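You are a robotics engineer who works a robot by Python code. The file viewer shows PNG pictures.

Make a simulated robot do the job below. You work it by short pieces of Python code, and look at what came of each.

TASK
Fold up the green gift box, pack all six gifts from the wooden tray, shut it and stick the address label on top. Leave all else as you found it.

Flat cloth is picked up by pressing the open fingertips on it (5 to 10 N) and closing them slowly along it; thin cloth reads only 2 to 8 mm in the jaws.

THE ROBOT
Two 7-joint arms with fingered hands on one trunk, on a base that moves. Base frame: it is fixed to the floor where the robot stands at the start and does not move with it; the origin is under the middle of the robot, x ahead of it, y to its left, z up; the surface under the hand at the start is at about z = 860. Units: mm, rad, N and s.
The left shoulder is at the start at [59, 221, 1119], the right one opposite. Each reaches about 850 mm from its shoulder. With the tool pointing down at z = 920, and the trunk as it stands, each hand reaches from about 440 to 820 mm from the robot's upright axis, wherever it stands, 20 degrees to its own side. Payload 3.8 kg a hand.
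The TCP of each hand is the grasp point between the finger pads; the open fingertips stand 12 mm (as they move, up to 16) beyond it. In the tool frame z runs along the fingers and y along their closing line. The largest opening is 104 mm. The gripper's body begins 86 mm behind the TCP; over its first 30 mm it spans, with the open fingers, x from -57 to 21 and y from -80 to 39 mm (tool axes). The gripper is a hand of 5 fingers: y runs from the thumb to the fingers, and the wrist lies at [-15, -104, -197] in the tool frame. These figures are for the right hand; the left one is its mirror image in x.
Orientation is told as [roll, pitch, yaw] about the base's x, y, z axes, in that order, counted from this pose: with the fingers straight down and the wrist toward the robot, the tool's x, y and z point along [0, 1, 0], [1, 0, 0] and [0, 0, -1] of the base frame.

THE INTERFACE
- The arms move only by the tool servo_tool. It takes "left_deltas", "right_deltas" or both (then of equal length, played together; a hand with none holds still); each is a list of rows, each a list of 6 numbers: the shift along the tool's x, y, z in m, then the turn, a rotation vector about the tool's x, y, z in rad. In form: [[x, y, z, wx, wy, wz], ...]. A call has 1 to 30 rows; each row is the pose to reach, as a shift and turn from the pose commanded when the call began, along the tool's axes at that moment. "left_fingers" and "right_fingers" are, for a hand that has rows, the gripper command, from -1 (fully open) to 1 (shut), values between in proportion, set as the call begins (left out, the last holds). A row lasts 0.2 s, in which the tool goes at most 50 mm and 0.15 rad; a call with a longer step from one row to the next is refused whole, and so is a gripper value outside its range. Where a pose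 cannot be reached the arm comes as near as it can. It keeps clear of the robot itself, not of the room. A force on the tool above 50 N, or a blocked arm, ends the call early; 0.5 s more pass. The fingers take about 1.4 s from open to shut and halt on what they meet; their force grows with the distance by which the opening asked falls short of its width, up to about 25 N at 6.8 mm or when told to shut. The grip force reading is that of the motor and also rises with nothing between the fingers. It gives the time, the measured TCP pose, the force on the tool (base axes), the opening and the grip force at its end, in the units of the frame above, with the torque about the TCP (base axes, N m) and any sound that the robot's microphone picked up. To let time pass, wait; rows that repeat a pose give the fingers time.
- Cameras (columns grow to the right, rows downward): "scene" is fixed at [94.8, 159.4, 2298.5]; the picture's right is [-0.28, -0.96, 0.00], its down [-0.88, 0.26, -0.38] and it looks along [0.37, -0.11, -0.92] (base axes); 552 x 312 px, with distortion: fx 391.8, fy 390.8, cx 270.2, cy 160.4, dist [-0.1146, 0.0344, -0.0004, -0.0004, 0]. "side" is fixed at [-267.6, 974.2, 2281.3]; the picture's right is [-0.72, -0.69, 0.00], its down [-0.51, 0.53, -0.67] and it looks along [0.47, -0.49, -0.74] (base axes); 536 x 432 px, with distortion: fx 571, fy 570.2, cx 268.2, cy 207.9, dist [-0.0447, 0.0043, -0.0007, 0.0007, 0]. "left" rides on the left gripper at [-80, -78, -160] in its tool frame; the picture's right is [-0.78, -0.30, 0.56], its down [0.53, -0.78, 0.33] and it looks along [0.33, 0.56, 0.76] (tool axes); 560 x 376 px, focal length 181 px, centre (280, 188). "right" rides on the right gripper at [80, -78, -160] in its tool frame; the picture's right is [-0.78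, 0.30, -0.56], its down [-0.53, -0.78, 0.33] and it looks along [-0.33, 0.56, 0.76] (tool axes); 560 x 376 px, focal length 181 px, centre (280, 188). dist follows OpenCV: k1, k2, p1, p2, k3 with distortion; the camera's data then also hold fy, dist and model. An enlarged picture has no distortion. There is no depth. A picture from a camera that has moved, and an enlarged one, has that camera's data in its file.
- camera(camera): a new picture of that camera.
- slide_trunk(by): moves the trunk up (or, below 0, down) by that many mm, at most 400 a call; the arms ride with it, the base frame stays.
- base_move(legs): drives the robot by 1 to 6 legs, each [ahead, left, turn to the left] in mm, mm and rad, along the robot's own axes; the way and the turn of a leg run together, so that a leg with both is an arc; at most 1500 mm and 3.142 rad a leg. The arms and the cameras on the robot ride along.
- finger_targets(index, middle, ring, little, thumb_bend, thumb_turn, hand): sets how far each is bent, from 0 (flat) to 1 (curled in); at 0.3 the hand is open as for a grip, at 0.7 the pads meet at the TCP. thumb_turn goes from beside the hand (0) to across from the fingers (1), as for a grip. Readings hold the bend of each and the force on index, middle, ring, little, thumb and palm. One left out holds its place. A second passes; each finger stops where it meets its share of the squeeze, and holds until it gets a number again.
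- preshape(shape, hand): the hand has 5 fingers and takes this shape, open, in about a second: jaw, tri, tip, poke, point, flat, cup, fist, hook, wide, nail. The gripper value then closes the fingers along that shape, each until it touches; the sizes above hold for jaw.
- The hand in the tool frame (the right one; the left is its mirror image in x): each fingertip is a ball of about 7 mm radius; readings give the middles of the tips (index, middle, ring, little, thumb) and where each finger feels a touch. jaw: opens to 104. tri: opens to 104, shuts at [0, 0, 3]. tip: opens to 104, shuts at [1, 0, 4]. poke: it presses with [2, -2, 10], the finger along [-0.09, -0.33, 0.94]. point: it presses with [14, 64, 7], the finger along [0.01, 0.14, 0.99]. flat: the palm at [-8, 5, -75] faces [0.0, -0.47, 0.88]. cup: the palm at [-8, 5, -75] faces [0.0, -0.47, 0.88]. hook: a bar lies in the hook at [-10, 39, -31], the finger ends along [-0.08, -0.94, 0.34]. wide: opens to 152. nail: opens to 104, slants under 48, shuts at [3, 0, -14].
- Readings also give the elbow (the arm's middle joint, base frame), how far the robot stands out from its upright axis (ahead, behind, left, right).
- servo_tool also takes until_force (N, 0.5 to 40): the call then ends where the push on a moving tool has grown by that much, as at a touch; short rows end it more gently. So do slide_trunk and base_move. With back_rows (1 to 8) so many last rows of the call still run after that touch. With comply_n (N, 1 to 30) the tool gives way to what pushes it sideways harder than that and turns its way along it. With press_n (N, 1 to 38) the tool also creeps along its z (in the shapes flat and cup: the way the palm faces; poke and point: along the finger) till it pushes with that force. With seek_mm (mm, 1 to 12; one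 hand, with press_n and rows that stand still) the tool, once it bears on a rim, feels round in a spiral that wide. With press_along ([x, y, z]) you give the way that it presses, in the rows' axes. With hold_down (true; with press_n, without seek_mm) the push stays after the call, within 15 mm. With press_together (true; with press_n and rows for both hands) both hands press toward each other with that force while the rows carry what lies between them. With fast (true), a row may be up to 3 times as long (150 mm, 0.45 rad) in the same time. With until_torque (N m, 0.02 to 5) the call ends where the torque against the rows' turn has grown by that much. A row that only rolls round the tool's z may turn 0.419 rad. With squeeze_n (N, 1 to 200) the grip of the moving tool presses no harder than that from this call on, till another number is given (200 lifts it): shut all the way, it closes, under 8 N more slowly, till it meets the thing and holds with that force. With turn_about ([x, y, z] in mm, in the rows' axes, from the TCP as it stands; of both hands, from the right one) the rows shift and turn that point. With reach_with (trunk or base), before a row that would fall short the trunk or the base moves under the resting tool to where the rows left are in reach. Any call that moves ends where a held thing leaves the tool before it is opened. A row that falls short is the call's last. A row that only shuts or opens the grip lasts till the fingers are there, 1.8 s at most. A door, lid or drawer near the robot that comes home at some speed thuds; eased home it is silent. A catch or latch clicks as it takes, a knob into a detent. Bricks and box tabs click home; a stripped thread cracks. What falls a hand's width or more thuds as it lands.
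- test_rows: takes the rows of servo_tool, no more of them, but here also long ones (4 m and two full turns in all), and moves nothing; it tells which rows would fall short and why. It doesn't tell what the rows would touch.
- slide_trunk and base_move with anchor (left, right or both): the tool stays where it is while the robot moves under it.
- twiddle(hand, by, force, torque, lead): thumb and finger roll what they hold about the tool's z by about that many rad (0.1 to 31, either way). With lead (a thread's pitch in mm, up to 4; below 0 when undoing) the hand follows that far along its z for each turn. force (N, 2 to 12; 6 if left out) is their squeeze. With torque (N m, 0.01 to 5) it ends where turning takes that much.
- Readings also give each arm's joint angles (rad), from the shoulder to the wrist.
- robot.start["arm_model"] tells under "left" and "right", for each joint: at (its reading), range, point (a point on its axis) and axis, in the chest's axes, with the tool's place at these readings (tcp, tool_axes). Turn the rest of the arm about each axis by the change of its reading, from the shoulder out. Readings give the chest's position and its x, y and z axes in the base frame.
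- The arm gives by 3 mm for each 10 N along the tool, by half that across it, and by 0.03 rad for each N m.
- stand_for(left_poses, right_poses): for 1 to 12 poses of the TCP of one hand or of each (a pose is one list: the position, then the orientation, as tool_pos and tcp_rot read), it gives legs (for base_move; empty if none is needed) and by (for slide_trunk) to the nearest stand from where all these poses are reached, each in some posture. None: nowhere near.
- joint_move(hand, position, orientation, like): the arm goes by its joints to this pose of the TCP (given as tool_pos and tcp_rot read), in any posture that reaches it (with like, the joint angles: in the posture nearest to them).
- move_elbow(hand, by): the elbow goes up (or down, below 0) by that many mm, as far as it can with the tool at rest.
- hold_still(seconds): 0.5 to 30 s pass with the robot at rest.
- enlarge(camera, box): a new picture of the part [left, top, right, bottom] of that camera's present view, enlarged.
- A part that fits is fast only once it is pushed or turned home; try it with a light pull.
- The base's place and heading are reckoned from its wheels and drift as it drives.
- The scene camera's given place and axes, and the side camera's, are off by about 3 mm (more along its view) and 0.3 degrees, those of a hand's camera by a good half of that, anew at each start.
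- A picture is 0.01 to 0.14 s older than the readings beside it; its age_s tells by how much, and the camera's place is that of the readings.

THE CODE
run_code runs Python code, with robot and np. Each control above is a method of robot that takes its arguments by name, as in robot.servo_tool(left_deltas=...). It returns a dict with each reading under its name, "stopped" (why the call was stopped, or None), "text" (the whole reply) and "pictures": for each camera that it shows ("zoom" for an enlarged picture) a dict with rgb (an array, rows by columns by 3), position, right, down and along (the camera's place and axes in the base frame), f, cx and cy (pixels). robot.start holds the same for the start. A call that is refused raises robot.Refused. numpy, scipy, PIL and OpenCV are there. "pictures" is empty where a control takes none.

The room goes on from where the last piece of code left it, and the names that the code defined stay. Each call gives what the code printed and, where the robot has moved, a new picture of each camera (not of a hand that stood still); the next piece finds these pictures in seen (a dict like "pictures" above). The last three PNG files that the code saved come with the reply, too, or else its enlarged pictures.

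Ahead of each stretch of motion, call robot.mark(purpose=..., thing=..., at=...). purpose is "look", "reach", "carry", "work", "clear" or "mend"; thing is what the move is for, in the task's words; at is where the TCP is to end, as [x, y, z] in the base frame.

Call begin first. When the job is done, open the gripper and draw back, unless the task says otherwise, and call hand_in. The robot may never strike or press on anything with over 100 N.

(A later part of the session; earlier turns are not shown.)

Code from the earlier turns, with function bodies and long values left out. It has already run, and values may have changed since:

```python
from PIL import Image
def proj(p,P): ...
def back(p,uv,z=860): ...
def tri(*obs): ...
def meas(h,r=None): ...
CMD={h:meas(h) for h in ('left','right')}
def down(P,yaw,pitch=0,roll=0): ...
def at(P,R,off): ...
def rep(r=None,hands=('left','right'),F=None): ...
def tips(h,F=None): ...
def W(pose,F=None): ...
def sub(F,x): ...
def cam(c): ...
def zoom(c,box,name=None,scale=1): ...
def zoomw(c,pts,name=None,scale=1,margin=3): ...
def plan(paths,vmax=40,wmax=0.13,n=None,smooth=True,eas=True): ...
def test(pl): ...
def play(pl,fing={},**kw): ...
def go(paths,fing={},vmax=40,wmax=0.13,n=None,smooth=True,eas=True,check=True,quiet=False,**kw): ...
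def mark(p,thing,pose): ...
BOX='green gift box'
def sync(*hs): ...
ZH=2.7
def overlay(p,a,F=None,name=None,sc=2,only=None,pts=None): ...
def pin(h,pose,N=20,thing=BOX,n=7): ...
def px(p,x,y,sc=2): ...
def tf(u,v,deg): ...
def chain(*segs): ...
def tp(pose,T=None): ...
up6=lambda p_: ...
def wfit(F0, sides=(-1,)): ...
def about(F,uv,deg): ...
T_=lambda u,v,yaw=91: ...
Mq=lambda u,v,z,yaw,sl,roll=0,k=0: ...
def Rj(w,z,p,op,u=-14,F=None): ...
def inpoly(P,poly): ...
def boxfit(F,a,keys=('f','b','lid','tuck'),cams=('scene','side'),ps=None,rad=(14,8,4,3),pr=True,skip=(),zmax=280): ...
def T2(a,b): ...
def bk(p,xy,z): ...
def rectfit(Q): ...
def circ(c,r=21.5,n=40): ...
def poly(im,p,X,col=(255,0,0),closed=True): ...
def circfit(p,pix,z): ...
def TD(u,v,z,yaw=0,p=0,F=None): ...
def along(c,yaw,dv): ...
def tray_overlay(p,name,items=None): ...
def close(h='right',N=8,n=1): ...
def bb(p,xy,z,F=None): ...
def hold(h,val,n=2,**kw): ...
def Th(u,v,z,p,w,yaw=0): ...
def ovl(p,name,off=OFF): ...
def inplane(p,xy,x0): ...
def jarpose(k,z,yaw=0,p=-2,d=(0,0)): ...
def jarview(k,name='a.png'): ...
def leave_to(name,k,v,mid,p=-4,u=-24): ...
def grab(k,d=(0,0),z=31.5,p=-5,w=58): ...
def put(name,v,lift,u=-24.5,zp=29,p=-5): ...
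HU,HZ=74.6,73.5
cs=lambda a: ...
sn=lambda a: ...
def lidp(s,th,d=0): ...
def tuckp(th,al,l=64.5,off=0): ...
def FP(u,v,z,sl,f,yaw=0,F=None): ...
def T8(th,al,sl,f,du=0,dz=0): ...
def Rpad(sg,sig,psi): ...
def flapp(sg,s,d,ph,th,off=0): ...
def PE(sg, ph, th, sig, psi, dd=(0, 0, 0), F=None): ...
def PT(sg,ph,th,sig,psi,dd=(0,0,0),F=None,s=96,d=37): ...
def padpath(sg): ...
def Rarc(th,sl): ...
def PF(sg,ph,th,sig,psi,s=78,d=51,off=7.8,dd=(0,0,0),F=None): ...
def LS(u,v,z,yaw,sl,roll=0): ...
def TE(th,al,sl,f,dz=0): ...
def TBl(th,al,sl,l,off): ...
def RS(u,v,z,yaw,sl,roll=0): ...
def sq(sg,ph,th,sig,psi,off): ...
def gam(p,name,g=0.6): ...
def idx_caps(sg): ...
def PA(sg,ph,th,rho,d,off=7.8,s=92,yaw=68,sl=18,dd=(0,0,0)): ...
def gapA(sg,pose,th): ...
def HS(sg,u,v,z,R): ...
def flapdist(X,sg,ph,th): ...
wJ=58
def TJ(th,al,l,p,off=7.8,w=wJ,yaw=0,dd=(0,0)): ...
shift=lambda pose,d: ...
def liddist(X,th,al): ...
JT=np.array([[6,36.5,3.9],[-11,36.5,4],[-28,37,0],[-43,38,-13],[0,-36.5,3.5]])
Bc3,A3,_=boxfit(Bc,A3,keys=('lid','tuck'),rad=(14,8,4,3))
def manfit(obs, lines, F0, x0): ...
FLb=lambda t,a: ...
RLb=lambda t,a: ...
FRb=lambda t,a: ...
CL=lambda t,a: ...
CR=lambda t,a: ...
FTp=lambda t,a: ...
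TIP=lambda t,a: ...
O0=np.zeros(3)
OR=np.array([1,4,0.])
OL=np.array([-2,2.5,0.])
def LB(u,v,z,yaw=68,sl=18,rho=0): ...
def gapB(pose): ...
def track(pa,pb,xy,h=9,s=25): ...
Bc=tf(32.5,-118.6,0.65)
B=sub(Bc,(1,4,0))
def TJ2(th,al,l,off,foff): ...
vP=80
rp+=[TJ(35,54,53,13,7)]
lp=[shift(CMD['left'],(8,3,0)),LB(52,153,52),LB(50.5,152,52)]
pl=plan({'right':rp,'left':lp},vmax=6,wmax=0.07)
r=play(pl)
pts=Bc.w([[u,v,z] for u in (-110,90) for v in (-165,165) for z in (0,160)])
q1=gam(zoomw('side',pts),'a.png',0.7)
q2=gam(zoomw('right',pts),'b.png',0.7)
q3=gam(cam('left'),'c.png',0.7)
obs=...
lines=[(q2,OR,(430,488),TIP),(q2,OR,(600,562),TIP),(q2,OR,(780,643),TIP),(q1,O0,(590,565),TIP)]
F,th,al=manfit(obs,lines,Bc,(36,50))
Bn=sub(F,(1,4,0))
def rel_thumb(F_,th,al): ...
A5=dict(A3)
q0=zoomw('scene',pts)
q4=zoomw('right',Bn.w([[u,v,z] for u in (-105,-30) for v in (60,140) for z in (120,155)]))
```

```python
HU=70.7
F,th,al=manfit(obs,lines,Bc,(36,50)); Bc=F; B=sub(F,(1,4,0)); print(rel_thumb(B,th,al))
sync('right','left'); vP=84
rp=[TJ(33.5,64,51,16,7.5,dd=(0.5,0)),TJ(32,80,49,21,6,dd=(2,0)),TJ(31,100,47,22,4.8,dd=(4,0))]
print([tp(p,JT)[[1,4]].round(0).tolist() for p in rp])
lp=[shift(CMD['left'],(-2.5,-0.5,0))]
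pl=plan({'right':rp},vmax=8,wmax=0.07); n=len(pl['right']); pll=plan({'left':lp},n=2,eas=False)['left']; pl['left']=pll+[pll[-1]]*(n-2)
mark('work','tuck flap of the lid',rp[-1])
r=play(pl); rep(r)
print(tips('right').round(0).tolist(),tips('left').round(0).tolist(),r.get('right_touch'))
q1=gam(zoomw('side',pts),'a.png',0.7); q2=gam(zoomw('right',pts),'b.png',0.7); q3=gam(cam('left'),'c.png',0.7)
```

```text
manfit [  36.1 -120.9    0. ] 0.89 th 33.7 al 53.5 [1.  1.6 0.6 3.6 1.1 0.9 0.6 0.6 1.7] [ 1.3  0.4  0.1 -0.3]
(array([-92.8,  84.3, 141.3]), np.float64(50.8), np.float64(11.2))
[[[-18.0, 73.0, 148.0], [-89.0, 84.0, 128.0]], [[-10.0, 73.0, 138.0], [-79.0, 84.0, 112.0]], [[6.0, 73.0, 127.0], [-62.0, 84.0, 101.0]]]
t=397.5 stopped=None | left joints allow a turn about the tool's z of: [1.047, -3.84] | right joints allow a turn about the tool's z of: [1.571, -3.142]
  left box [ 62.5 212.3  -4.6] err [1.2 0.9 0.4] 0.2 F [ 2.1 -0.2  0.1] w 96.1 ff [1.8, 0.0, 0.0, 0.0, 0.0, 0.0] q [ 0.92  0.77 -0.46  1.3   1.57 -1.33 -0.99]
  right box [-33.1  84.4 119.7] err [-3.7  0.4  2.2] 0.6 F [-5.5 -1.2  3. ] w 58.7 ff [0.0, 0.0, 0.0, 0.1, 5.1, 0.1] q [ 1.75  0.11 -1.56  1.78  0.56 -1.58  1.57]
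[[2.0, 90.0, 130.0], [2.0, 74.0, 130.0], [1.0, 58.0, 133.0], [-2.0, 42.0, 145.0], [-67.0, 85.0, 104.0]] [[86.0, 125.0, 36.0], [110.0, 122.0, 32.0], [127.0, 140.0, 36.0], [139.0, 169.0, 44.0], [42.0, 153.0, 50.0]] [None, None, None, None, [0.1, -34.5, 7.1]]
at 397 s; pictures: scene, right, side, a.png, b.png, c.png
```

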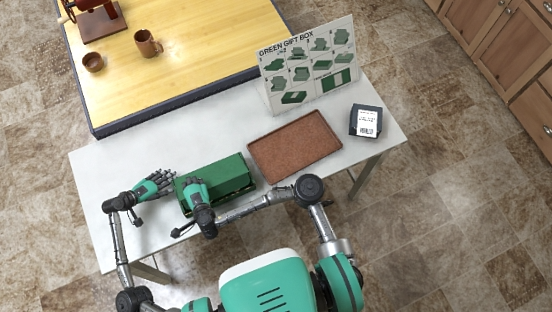

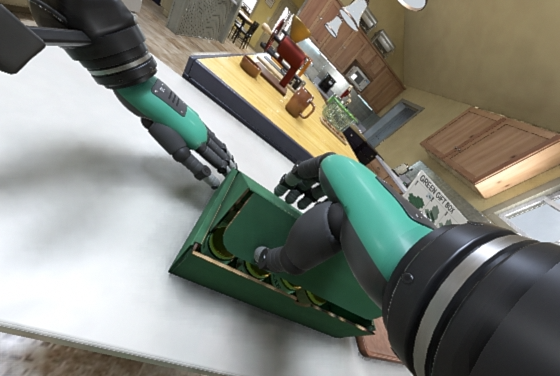

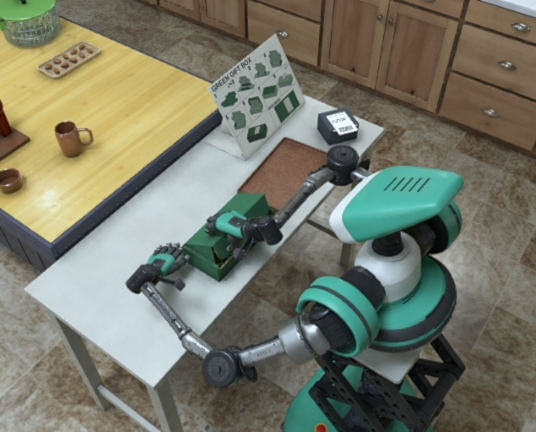

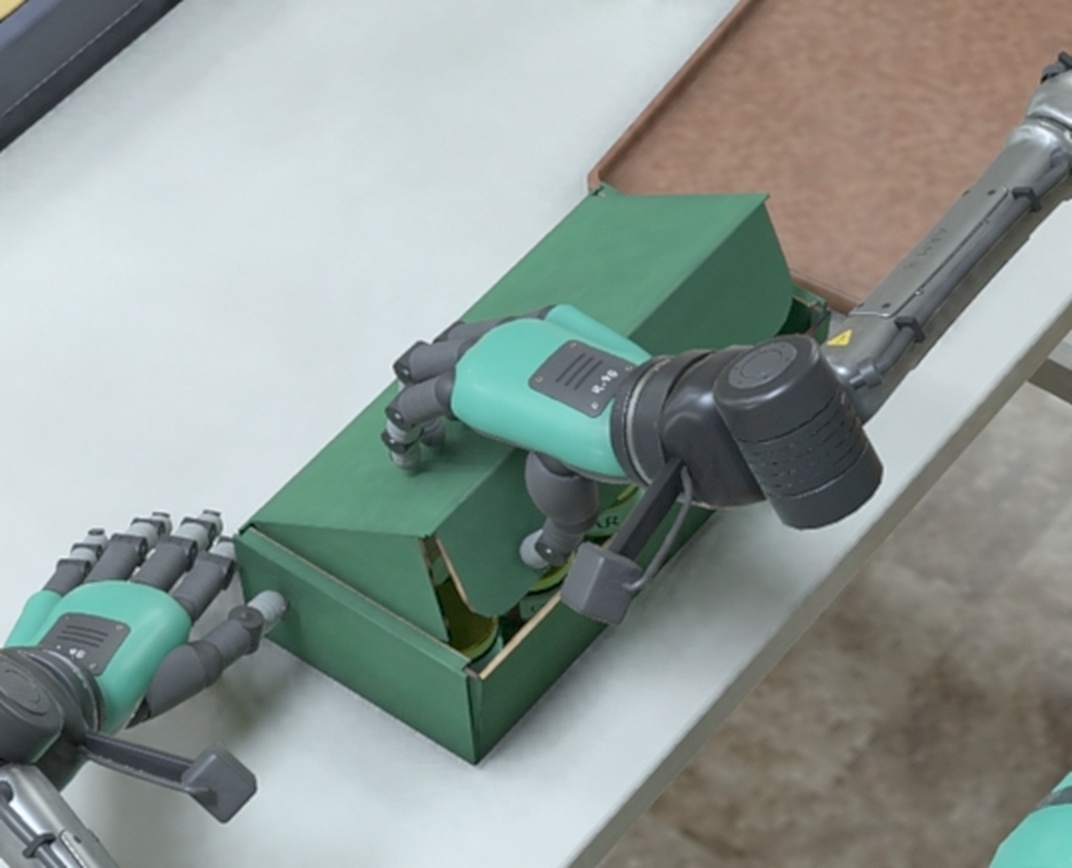

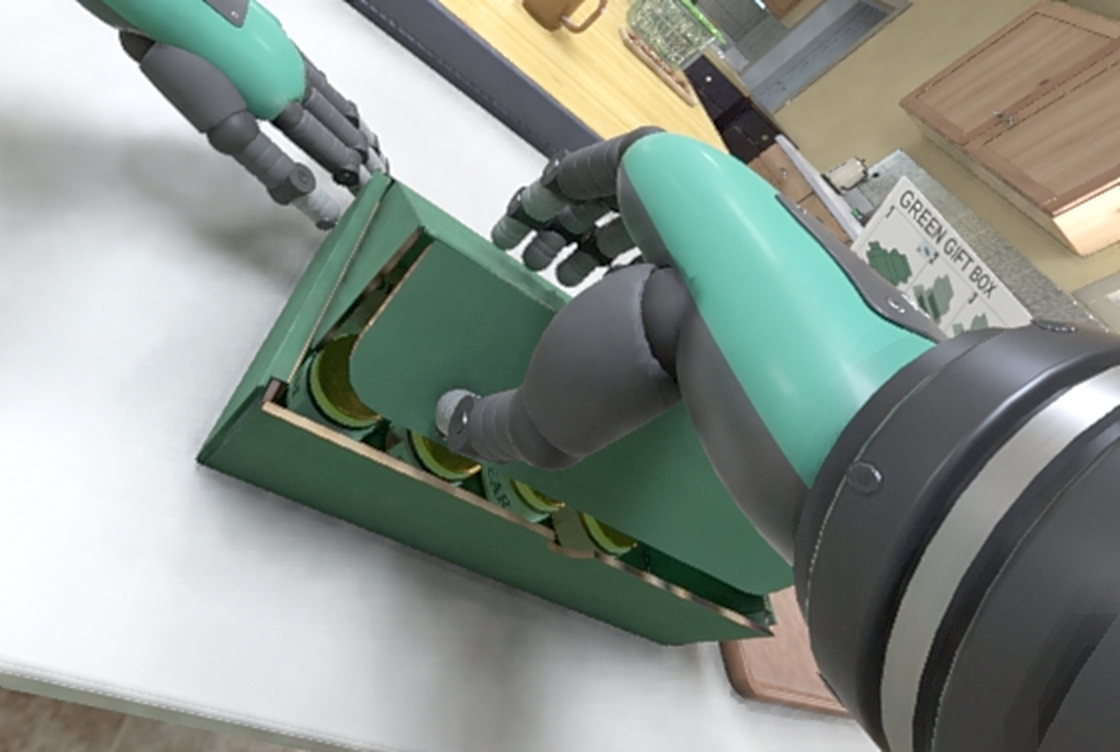

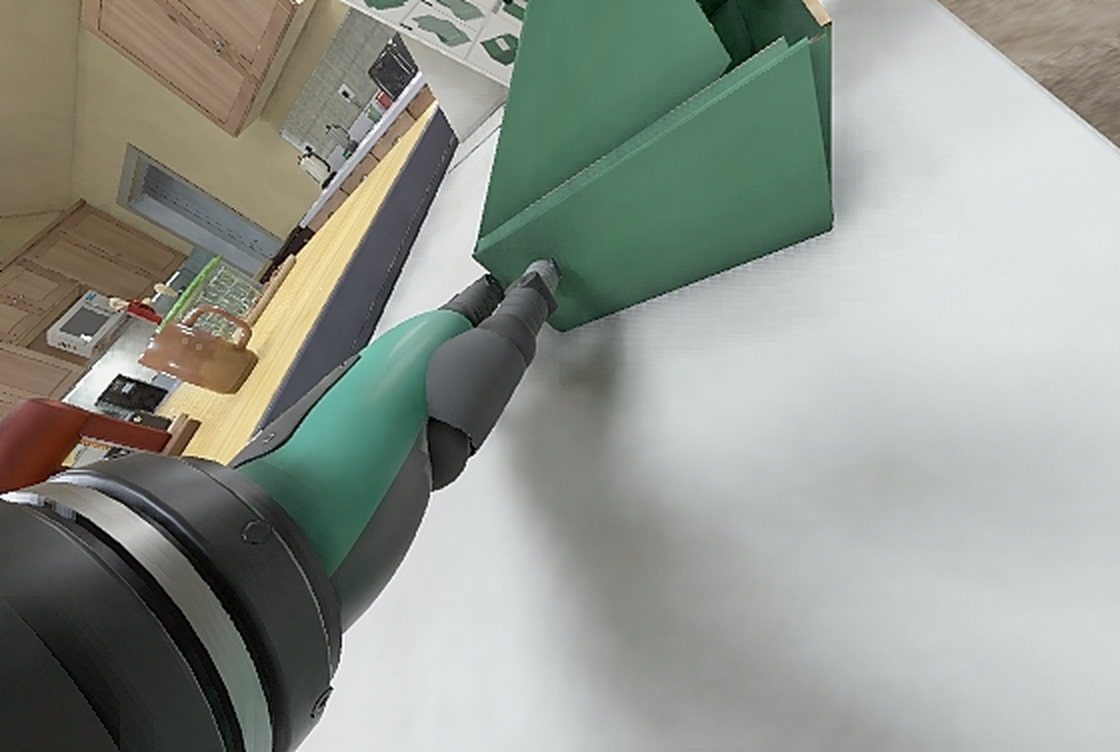

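```python
obs=[(q1,O0,(475,764),FLb),(q1,O0,(428,536),CL),(q1,O0,(768,194),CR),(q1,O0,(448,643),FTp),
     (q2,OR,(196,461),FLb),(q2,OR,(421,227),CL),(q3,OL,(832,229),FLb),(q3,OL,(563,332),RLb),(q3,OL,(732,61),FTp)]
lines=[(q2,OR,(410,430),TIP),(q2,OR,(600,521),TIP),(q2,OR,(730,586),TIP),(q1,O0,(520,598),TIP),(q1,O0,(620,494),TIP)]
F,th,al=manfit(obs,lines,Bc,(32,92)); Bn=sub(F,(1,4,0))
print(rel_thumb(Bn,th,al),'tip',tuckp(th,al).round(1),'radius',np.linalg.norm(tuckp(th,al)-[HU,HZ]).round(1))
print('front wall inner top',bb(q2,(268,401),73,Bn),bb(q2,(520,522),73,Bn),bb(q2,(745,620),73,Bn),bb(q1,(481,673),73,F))
```

```text
manfit [  38.6 -120.3    0. ] 0.48 th 31.0 al 98.7 [1.5 1.3 1.  2.8 0.3 0.6 0.8 2.7 0.9] [ 0.7  0.1  0.7 -0.6 -0.7]
(array([-70.1,  83.5, 103.8]), np.float64(45.7), np.float64(8.8)) tip [-69.1  83.1] radius 140.1
front wall inner top [-76.2 137.4  73. ] [-78.1  30.6  73. ] [ -76.1 -110.7   73. ] [-75.4 136.   73. ]
at 397 s; pictures: none, as the robot has not moved
```

```python
Bc=F; B=Bn
P,R=CMD['right']; print('cmd thumb',tp(CMD['right'],JT)[4].round(1),'finger',tp(CMD['right'],JT)[1].round(1))
def TF(th,s,p,off):
    q=lidp(s,th,-off); return W(at((q[0],vP-11.5,q[1]),down((0,0,0),0,p)[1],JT[1]),B)
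rp=[TJ(28,99,45.5,23,4.2),TJ(25,98,45,24,4.2)]
X=tp(rp[-1],JT)[1]; rel=np.array([X[0]-HU,X[2]-HZ]); sF=rel@[-cs(25),sn(25)]; print('finger s,off',sF,-(rel@[-sn(25),-cs(25)]))
rp+=[TF(19,sF+1,12,4),TF(10,sF+2,1,4),TF(-1,sF+3,-9,3.5)]
print([tp(p,JT)[[1,4]].round(0).tolist() for p in rp])
mark('work','lid of the green gift box',rp[-1])
pl=plan({'right':rp},vmax=7,wmax=0.07); print(len(pl['right']),test(pl))
```

```text
cmd thumb [-65.1  82.9 100.6] finger [  2.9  72.4 127.5]
finger s,off 84.12667243909323 9.619179724364164
[[[1.0, 73.0, 123.0], [-67.0, 84.0, 95.0]], [[-1.0, 73.0, 118.0], [-68.0, 84.0, 89.0]], [[-8.0, 72.0, 105.0], [-80.0, 84.0, 90.0]], [[-13.0, 72.0, 92.0], [-86.0, 84.0, 92.0]], [[-16.0, 73.0, 75.0], [-88.0, 84.0, 87.0]]]
12 True
at 397 s; pictures: scene, side
```

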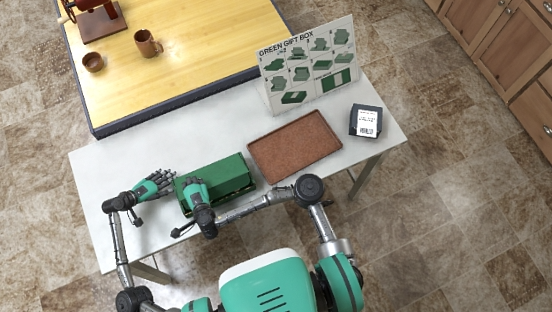

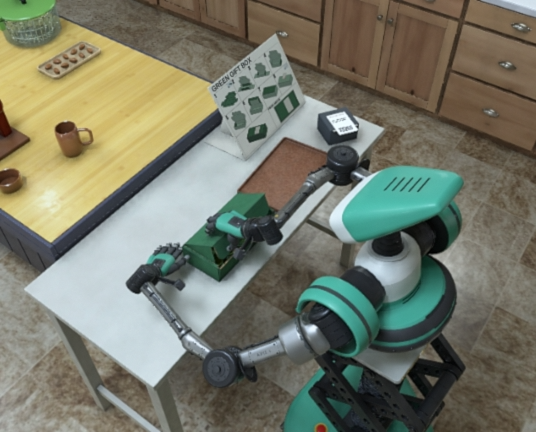

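```python
import inspect
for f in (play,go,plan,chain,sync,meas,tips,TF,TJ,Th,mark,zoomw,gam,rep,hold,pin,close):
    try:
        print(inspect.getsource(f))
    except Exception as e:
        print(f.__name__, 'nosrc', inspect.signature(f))
print(type(pl), pl if not isinstance(pl,dict) else {k:len(v) for k,v in pl.items()})
for c in ('scene','side','left','right'):
    p=cam(c)
gam(cam('right'),'r0.png',0.8)
gam(cam('left'),'l0.png',0.8)
```

```text
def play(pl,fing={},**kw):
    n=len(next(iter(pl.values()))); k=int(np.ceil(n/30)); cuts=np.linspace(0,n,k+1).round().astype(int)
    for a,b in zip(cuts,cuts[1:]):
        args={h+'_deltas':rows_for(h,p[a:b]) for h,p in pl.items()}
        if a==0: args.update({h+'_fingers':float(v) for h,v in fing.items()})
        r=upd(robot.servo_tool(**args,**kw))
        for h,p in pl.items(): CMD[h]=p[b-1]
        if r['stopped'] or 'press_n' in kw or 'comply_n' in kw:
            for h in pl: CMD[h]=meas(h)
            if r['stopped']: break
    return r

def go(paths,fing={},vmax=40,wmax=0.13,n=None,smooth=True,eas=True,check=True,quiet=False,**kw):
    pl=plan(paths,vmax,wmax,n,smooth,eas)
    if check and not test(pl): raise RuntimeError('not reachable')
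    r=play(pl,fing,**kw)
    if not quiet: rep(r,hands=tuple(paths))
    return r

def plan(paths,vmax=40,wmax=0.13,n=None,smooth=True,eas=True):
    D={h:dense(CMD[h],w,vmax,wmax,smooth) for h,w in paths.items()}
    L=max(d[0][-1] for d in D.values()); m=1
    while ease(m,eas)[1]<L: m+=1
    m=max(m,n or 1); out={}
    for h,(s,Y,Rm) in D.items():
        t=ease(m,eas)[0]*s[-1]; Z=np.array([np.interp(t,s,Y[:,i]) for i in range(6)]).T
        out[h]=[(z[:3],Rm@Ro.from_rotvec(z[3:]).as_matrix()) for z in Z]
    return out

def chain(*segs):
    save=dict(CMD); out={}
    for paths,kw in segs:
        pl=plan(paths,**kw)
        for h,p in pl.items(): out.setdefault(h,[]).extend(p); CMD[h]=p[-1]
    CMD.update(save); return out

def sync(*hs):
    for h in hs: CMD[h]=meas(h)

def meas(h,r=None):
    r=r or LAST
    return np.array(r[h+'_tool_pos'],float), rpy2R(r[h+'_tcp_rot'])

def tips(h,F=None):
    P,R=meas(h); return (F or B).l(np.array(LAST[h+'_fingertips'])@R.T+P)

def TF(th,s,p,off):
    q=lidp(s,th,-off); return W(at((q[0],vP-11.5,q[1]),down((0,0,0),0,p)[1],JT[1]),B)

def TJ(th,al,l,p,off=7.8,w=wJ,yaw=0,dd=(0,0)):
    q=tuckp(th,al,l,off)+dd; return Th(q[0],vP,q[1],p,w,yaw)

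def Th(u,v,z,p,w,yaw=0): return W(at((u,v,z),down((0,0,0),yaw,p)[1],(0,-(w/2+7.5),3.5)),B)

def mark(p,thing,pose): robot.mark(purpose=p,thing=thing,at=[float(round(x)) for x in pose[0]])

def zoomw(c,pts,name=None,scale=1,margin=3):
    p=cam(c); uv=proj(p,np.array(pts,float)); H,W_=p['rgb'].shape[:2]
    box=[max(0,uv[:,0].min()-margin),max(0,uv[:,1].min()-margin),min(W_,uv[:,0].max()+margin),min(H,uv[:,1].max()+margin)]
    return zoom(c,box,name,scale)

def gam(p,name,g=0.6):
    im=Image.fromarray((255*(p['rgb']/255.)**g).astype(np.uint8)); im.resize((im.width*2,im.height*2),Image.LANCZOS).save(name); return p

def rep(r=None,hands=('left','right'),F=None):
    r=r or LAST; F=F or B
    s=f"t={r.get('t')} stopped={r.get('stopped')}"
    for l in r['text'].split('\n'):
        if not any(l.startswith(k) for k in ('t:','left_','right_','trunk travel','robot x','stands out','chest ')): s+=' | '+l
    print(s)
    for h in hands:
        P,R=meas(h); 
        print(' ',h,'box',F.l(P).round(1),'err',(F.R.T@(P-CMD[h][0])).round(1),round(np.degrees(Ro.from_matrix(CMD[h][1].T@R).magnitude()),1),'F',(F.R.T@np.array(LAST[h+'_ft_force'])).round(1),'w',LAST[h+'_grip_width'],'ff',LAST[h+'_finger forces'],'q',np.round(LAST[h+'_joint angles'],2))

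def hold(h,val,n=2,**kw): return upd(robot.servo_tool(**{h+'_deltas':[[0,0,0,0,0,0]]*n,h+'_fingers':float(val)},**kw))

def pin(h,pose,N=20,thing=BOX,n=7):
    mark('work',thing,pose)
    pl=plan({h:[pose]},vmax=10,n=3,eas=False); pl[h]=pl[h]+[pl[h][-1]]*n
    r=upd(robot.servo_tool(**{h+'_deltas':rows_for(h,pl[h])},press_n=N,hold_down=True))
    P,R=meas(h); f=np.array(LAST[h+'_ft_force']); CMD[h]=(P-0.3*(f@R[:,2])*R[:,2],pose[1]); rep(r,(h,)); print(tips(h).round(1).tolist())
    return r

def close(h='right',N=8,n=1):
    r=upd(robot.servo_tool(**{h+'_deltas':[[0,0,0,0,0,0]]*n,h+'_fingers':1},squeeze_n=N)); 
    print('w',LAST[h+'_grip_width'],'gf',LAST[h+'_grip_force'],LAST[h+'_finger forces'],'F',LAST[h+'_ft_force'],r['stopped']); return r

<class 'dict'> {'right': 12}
at 397 s; pictures: r0.png, l0.png
```

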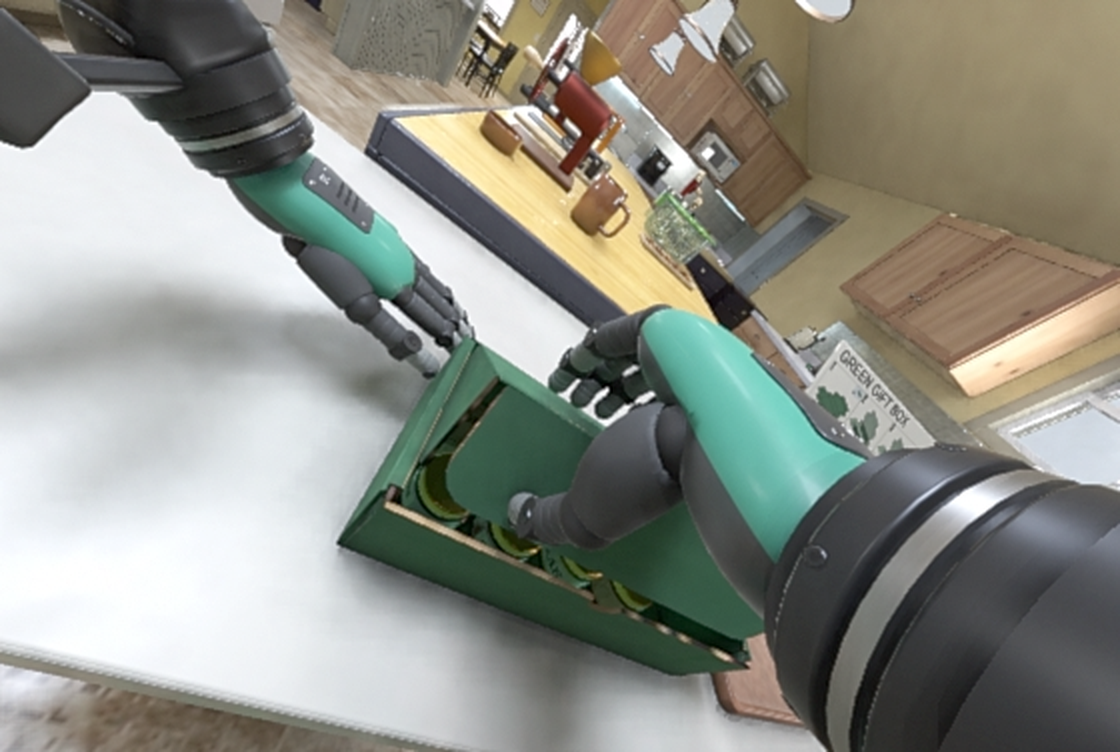

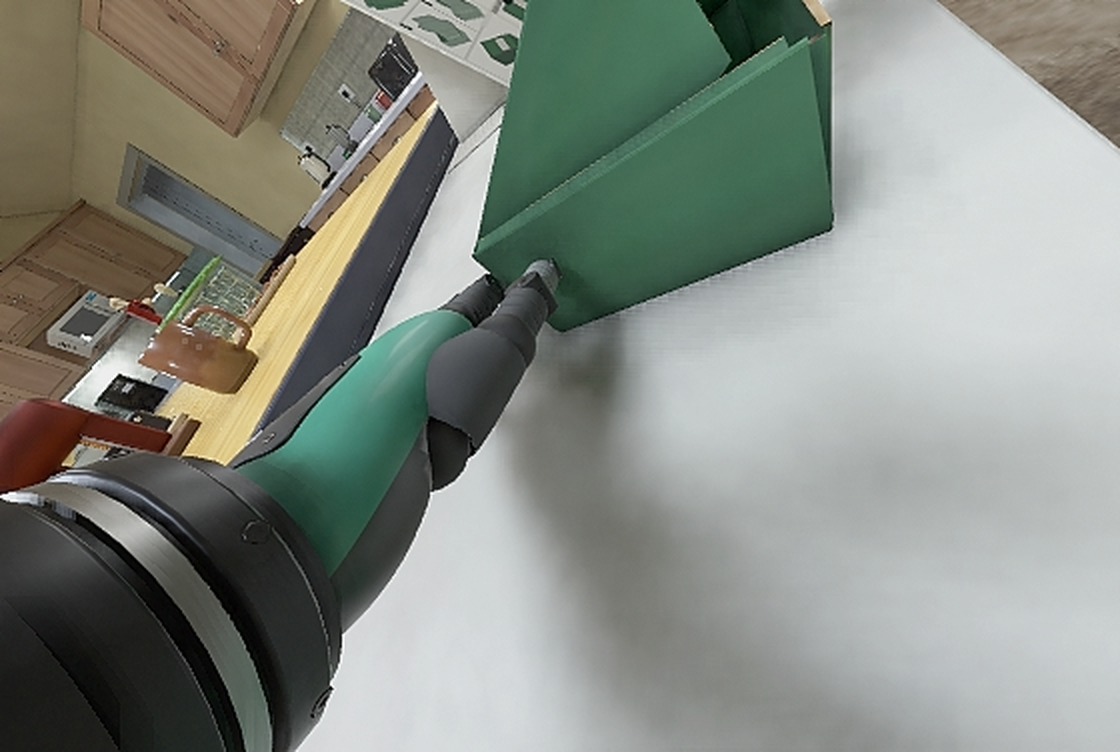

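```python
for P,R in pl['right']:
    th_=B.l(P+R@np.array([0,-(58/2+7.5),3.5])); mf=B.l(P+R@np.array(JT[1]))
    print(B.l(P).round(1), 'thumb',th_.round(1),'mid',mf.round(1), np.degrees(np.arcsin((B.R.T@R[:,2])[0])).round(1))
print(JT); print(tips('right').round(1)); rep()
print(B.l(CMD['right'][0]))
```

```text
[-33.9  83.8 114.3] thumb [-66.3  83.8  97. ] mid [  1.3  72.9 124.7] 22.7
[-35.8  84.  108.1] thumb [-67.8  84.   90.1] mid [ -0.8  73.  119.1] 23.8
[-39.3  83.9 104.2] thumb [-72.   83.9  87.5] mid [ -3.9  72.9 114. ] 21.7
[-41.7  83.7 103.1] thumb [-75.4  83.7  88.5] mid [ -5.8  72.7 110.5] 17.9
[-43.8  83.5 102.1] thumb [-78.4  83.5  89.8] mid [ -7.5  72.5 107.2] 14.2
[-45.9  83.5 100.6] thumb [-81.1  83.5  90.6] mid [ -9.3  72.5 103.3] 10.4
[-47.8  83.5  98.9] thumb [-83.6  83.5  91.2] mid [-11.1  72.5  99.2] 6.7
[-49.4  83.5  97. ] thumb [-85.6  83.5  91.6] mid [-12.7  72.5  94.9] 3.0
[-50.5  83.5  94.4] thumb [-87.   83.5  91.4] mid [-14.   72.5  89.9] -0.8
[-51.3  83.5  90.7] thumb [-88.   83.5  90.1] mid [-15.2  72.5  83.8] -4.5
[-51.8  83.5  87.1] thumb [-88.4  83.5  88.4] mid [-16.1  72.5  78.4] -7.5
[-51.9  83.5  85.1] thumb [-88.5  83.5  87.4] mid [-16.5  72.5  75.5] -9.0
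[[  6.   36.5   3.9]
 [-11.   36.5   4. ]
 [-28.   37.    0. ]
 [-43.   38.  -13. ]
 [  0.  -36.5   3.5]]
[[ -1.6  89.7 129.5]
 [ -0.8  73.4 129.5]
 [ -1.9  57.2 132.6]
 [ -4.5  41.1 144.6]
 [-70.1  83.5 103.8]]
t=397.5 stopped=None | left joints allow a turn about the tool's z of: [1.047, -3.84] | right joints allow a turn about the tool's z of: [1.571, -3.142]
  left box [ 58.4 212.1  -4.6] err [1.2 0.9 0.4] 0.2 F [ 2.1 -0.2  0.1] w 96.1 ff [1.8, 0.0, 0.0, 0.0, 0.0, 0.0] q [ 0.92  0.77 -0.46  1.3   1.57 -1.33 -0.99]
  right box [-36.3  83.6 119.7] err [-3.7  0.4  2.2] 0.6 F [-5.5 -1.2  3. ] w 58.7 ff [0.0, 0.0, 0.0, 0.1, 5.1, 0.1] q [ 1.75  0.11 -1.56  1.78  0.56 -1.58  1.57]
[-32.54891496  83.16781194 117.53279134]
at 397 s; pictures: none, as the robot has not moved
```

```python
mark('work',BOX,pl['right'][-1])
r=play(pl,until_force=14); rep(r); print(tips('right').round(1))
gam(cam('right'),'r0.png',0.8)
gam(cam('left'),'l0.png',0.8)
zoomw('side',B.w(np.array([[-110,-170,0],[-110,170,0],[110,170,150],[110,-170,150]])),'s0.png')
```

```text
t=399.7 stopped=stopped in row 8 (right hand): the force on the tool changed by as much as was asked; the commanded pose now lies on the row's line, as far along as the tool got | right joints allow a turn about the tool's z of: [1.396, -2.793] | stopped in row 8 (right hand): the force on the tool changed by as much as was asked; the commanded pose now lies on the row's line, as far along as the tool got
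  left box [ 58.7 212.2  -5.1] err [ 1.6  1.1 -0.1] 0.4 F [ 1.1  1.1 -0.1] w 0.0 ff [0.4, 0.0, 0.0, 0.0, 0.0, 0.0] q [ 0.92  0.77 -0.46  1.3   1.57 -1.33 -0.99]
  right box [-44.   83.7 107.8] err [0. 0. 0.] 0.0 F [ 0.3  0.2 -0.4] w 55.7 ff [0.1, 0.0, 0.0, 0.1, 0.1, 0.0] q [ 1.73  0.09 -1.5   1.7   0.74 -1.59  1.49]
[[ -8.7  90.  110.8]
 [ -8.6  73.4 110.4]
 [ -8.2  56.8 114.1]
 [ -8.7  40.8 126.3]
 [-79.   84.3  98.4]]
at 400 s; pictures: scene, right, left, side, r0.png, l0.png, s0.png
```

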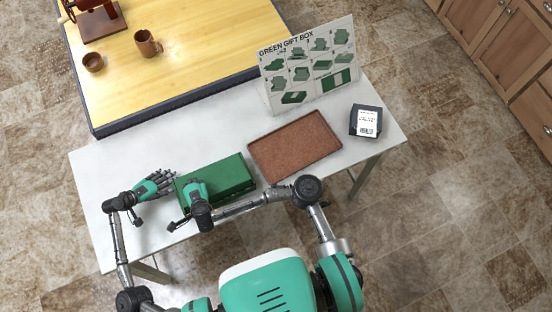

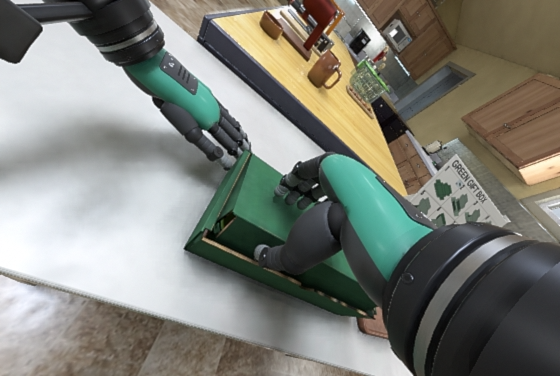

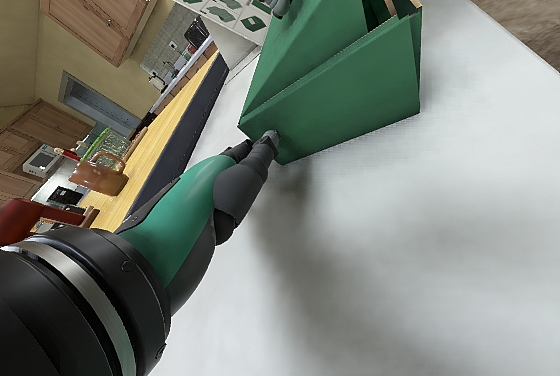

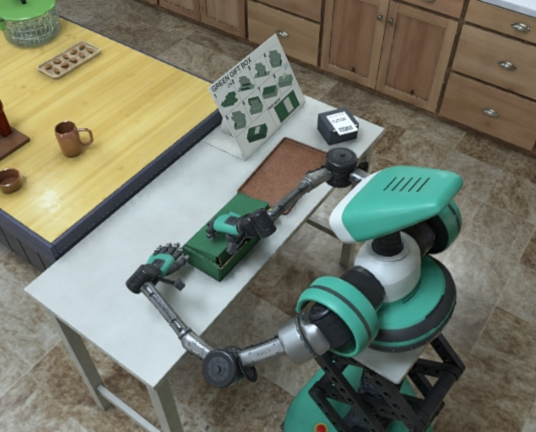

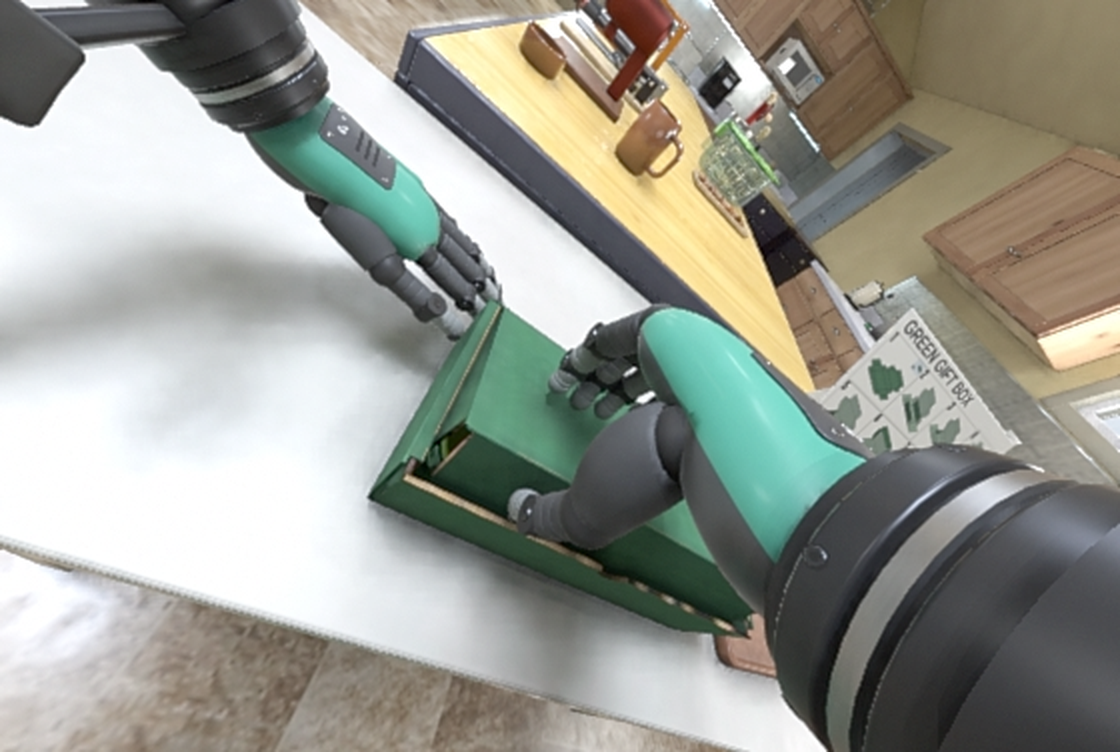

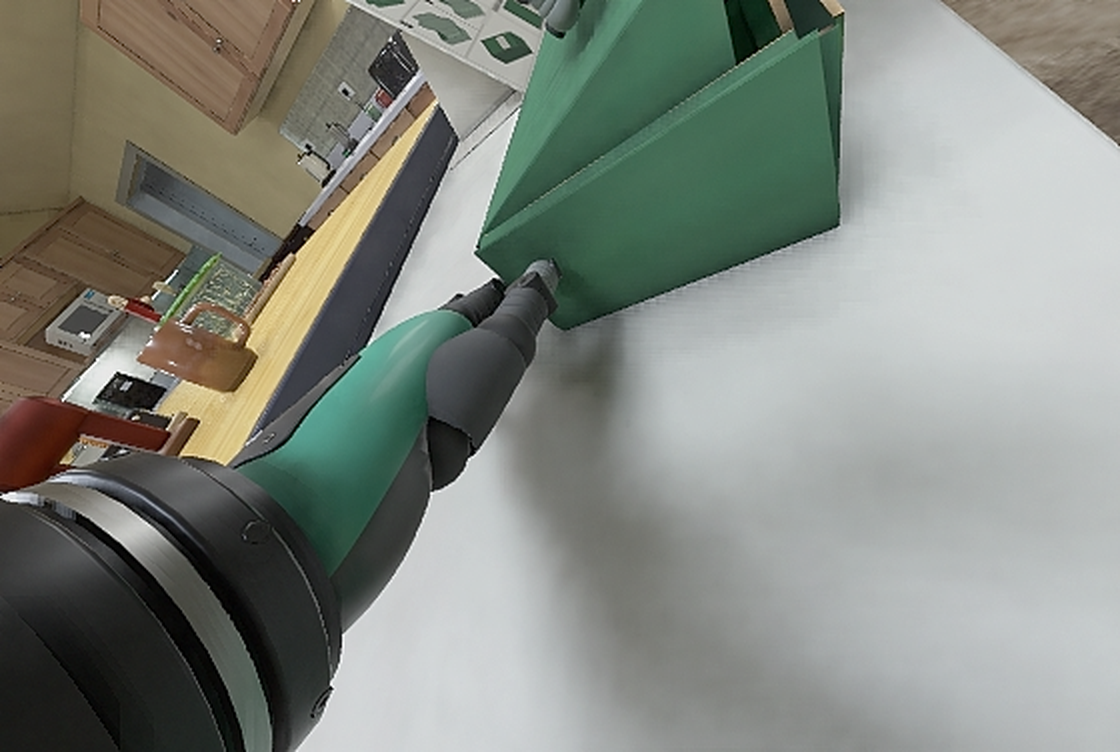

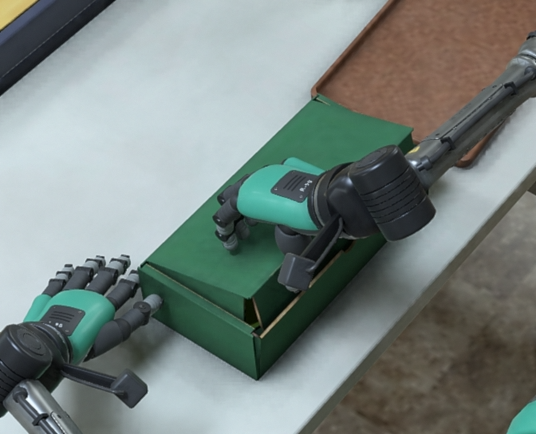

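```python
print(r['text'])
p1=zoom('right',[175,185,275,275],'a.png',2)
p2=zoom('left',[330,0,440,80],'b.png',2)
p3=zoom('right',[310,270,400,340],'c.png',2)
for n in 'abc':
    im=np.array(Image.open(n+'.png')); Image.fromarray((255*(im/255.)**0.6).astype(np.uint8)).save(n+'.png')
```

```text
t: 399.7
left_tool_pos: [645.0, 451.5, 854.9]
left_tcp_rot: [0.003, -0.168, -1.032]
left_ft_force: [0.9, 1.2, -0.1]
left_ft_torque: [0.01, 0.03, 0.05]
left_grip_width: 0.0
left_grip_force: 0.0
left_shape: flat
left_bend: [0.0, 0.0, 0.0, 0.0, 0.71, 0.0]
left_finger forces: [0.4, 0.0, 0.0, 0.0, 0.0, 0.0]
left_fingertips: [[-13.2, 96.9, -25.0], [10.7, 105.8, -19.3], [32.8, 96.6, -24.3], [55.5, 76.3, -36.1], [-40.5, 56.1, -46.4]]
left_touch: [[-19.0, 74.9, -40.8], -, -, -, -]
left_joint angles: [0.918, 0.773, -0.457, 1.297, 1.566, -1.326, -0.99]
left_elbow: [260.3, 566.1, 976.4]
right_tool_pos: [562.0, 309.4, 967.8]
right_tcp_rot: [0.003, -0.186, 0.143]
right_ft_force: [0.3, 0.2, -0.4]
right_ft_torque: [-0.03, -0.02, 0.01]
right_grip_width: 55.7
right_grip_force: 0.0
right_shape: jaw
right_bend: [0.48, 0.49, 0.48, 0.48, 0.48, 1.0]
right_finger forces: [0.1, 0.0, 0.0, 0.1, 0.1, 0.0]
right_fingertips: [[6.4, 35.2, 3.6], [-10.2, 35.3, 4.0], [-26.8, 36.4, 0.4], [-42.8, 38.2, -11.8], [0.5, -36.1, 2.8]]
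right_joint angles: [1.733, 0.093, -1.496, 1.7, 0.737, -1.587, 1.491]
right_elbow: [434.0, -54.3, 1117.7]
right joints allow a turn about the tool's z of: [1.396, -2.793]
trunk travel left (down, up): [-200.0, 257.0]
robot x, y, heading: [64.8, 136.8, 0.064]
stands out: [690.0, 373.0, 486.0, 312.0]
chest position: [84.0, 140.3, 1124.5]
chest axes: [[0.9828, 0.0661, -0.1727], [-0.0671, 0.9977, -0.0002], [0.1723, 0.0118, 0.985]]
stopped in row 8 (right hand): the force on the tool changed by as much as was asked; the commanded pose now lies on the row's line, as far along as the tool got
at 400 s; pictures: a.png, b.png, c.png
```

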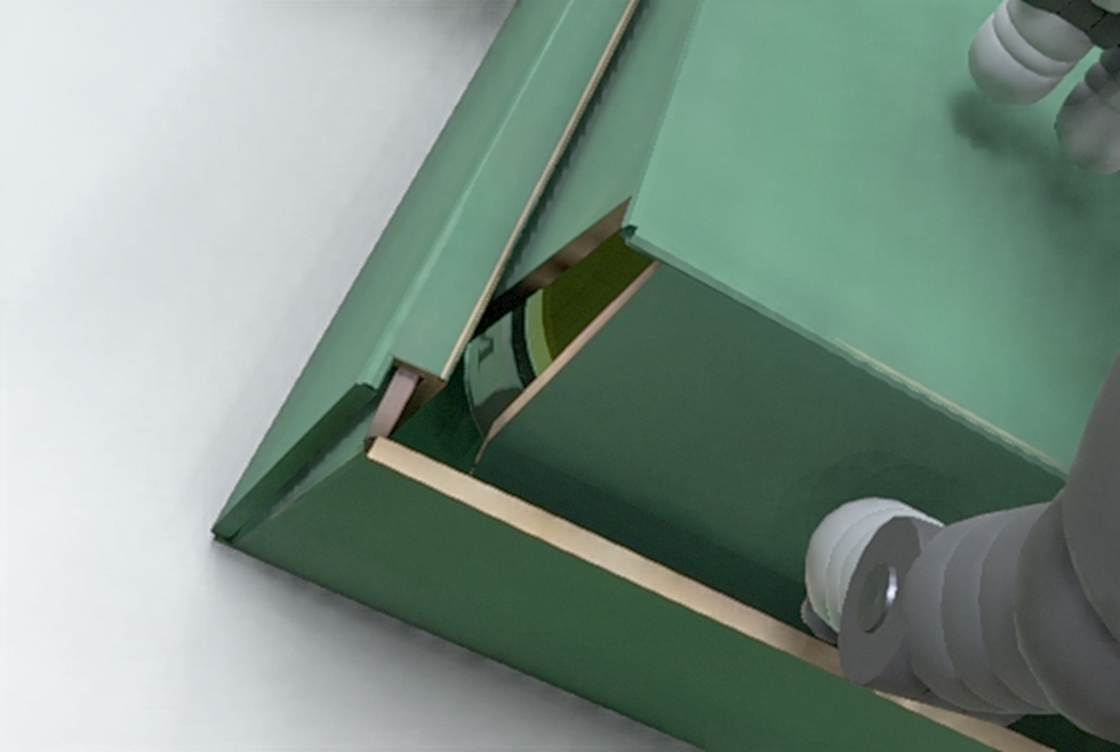

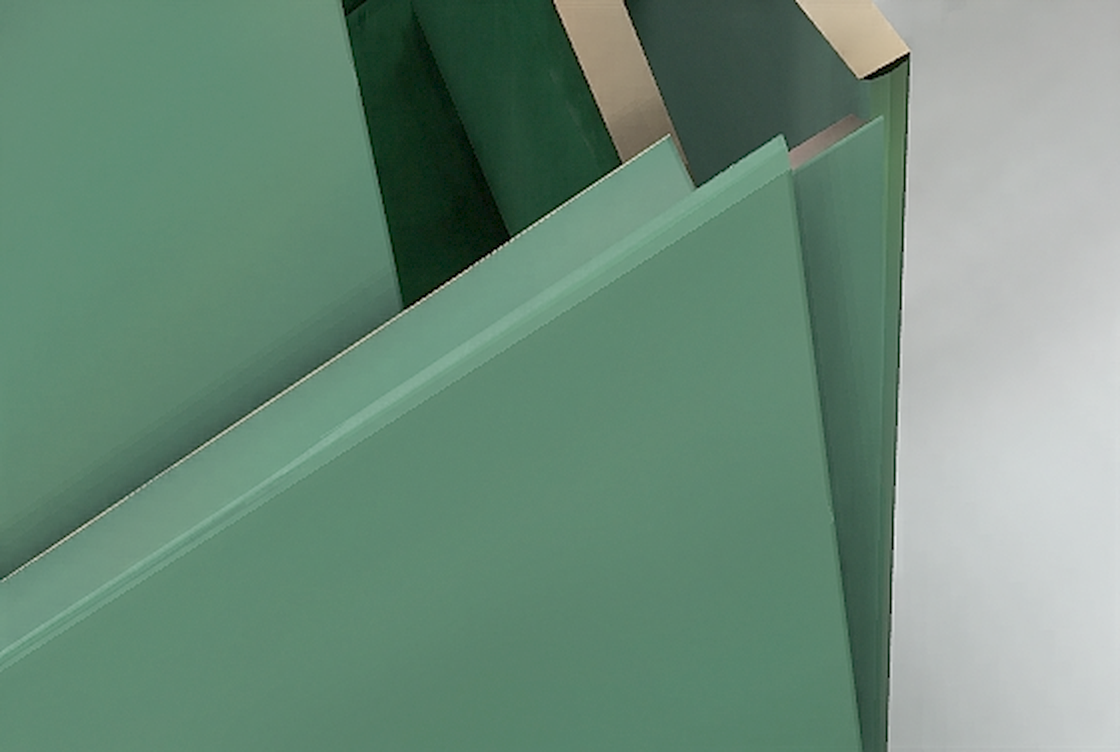

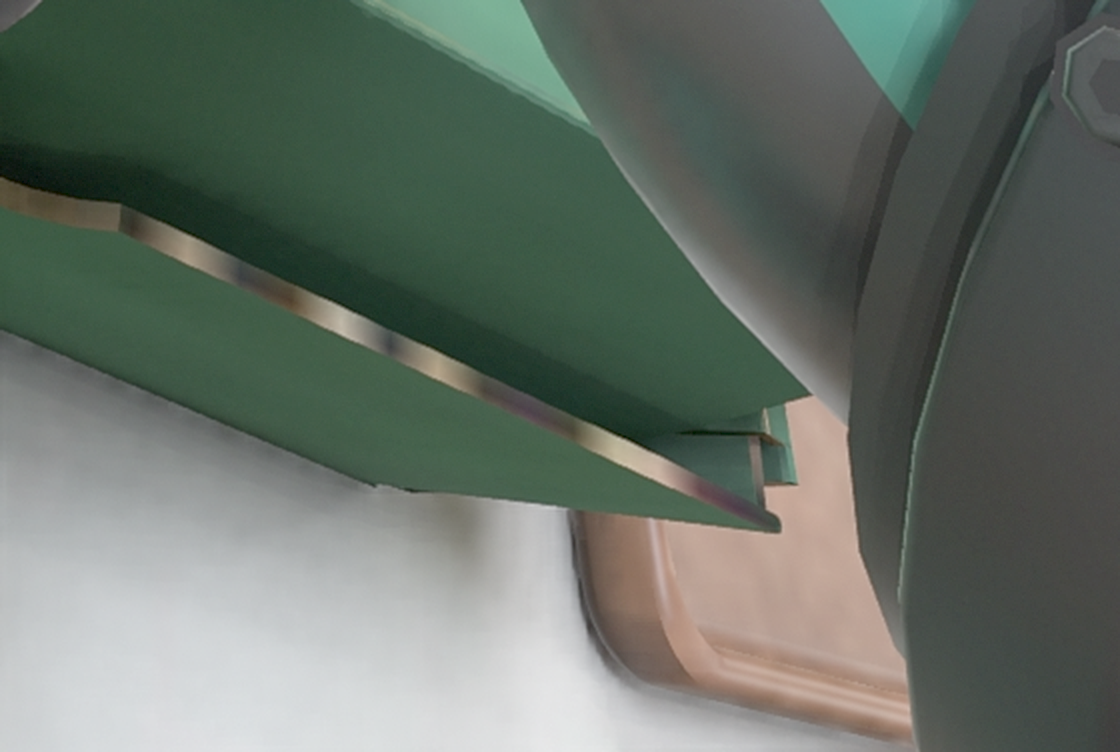

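```python
def ray(p,xy,F=B):
    x,y=xy; d=np.array(p['along'])+np.array(p['right'])*(x-p['cx'])/p['f']+np.array(p['down'])*(y-p['cy'])/p['f']
    return F.l(np.array(p['position'],float)), F.R.T@d
def onplane(p,xy,ax,val,F=B):
    o,d=ray(p,xy,F); return o+d*(val-o[ax])/d[ax]
print(p1['rgb'].shape)
h2=lambda x,y:((x+.5)/2-.5,(y+.5)/2-.5)
print('floor FL',onplane(p1,h2(214,535),2,0).round(1))
for v in (128,131,134): print('lid FL',v,onplane(p1,h2(630,230),1,v).round(1))
print('front wall top L',onplane(p1,h2(368,455),2,73).round(1),onplane(p1,h2(378,437),2,73).round(1))
print('side wall front',onplane(p1,h2(362,385),2,75).round(1),onplane(p1,h2(443,379),2,78).round(1))
print('floor FR',onplane(p3,h2(412,490),2,0).round(1),'wall top R',onplane(p3,h2(780,530),2,72).round(1))
pr=cam('right'); 
print('lid rear L',onplane(pr,h2(496,303),2,75).round(1))
```

```text
(376, 560, 3)
floor FL [-71.6 141.   -0. ]
lid FL 128 [-58.2 128.  105.6]
lid FL 131 [-66.3 131.  118.5]
lid FL 134 [-74.4 134.  131.4]
front wall top L [-80.1 137.   73. ] [-77.7 137.   73. ]
side wall front [-74.  141.6  75. ] [-70.5 134.3  78. ]
floor FR [ -67.6 -150.9    0. ] wall top R [ -76.6 -137.8   72. ]
lid rear L [ 64.2 139.5  75. ]
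at 400 s; pictures: none, as the robot has not moved
```

```python
def ray(p,uv):
    x=(uv[0]-p['cx'])/p['f']; y=(uv[1]-p['cy'])/p.get('fy',p['f'])
    if 'dist' in p and p['dist'] is not None:
        k1,k2,pa,pb,k3=p['dist']; xd,yd=x,y
        for _ in range(20):
            r2=x*x+y*y; k=1+k1*r2+k2*r2*r2+k3*r2**3
            x,y=(xd-(2*pa*x*y+pb*(r2+2*x*x)))/k,(yd-(pa*(r2+2*y*y)+2*pb*x*y))/k
    d=np.array(p['along'])+np.array(p['right'])*x+np.array(p['down'])*y
    return d/np.linalg.norm(d)
def onplane(p,xy,ax,val,F=None):
    F=F or B; o=F.l(np.array(p['position'],float)); d=F.R.T@ray(p,np.array(xy)/2); return (o+d*(val-o[ax])/d[ax]).round(1)
ps=cam('scene'); X=back(ps,(100,250)); print(proj(ps,X))
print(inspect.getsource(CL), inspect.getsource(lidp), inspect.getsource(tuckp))
# lid front-left corner lies on a circle of radius 135 about the hinge
o=B.l(np.array(p1['position'])); d=B.R.T@ray(p1,(315,115))
for z in (95,100,105,110,115):
    X=o+d*(z-o[2])/d[2]; print(X.round(1),np.hypot(X[0]-HU,X[2]-HZ).round(1),np.degrees(np.arctan2(X[2]-HZ,HU-X[0])).round(1))
print(onplane(p2,(560,0),1,122),onplane(p2,(620,160),1,122))
print(onplane(p2,(905,55),1,137),onplane(p2,(785,135),1,141))
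```

```text
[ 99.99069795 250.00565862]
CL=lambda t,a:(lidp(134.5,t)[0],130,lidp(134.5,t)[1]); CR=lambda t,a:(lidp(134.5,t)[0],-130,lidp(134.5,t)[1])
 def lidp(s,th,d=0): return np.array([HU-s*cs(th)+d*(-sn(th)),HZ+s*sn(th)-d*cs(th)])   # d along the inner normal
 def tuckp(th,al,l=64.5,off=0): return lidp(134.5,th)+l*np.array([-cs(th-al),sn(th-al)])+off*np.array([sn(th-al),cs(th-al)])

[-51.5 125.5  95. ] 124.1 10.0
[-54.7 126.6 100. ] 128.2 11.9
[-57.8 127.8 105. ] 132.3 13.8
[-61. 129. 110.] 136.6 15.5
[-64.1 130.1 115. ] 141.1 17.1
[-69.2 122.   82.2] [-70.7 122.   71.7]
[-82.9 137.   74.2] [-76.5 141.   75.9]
at 400 s; pictures: none, as the robot has not moved
```

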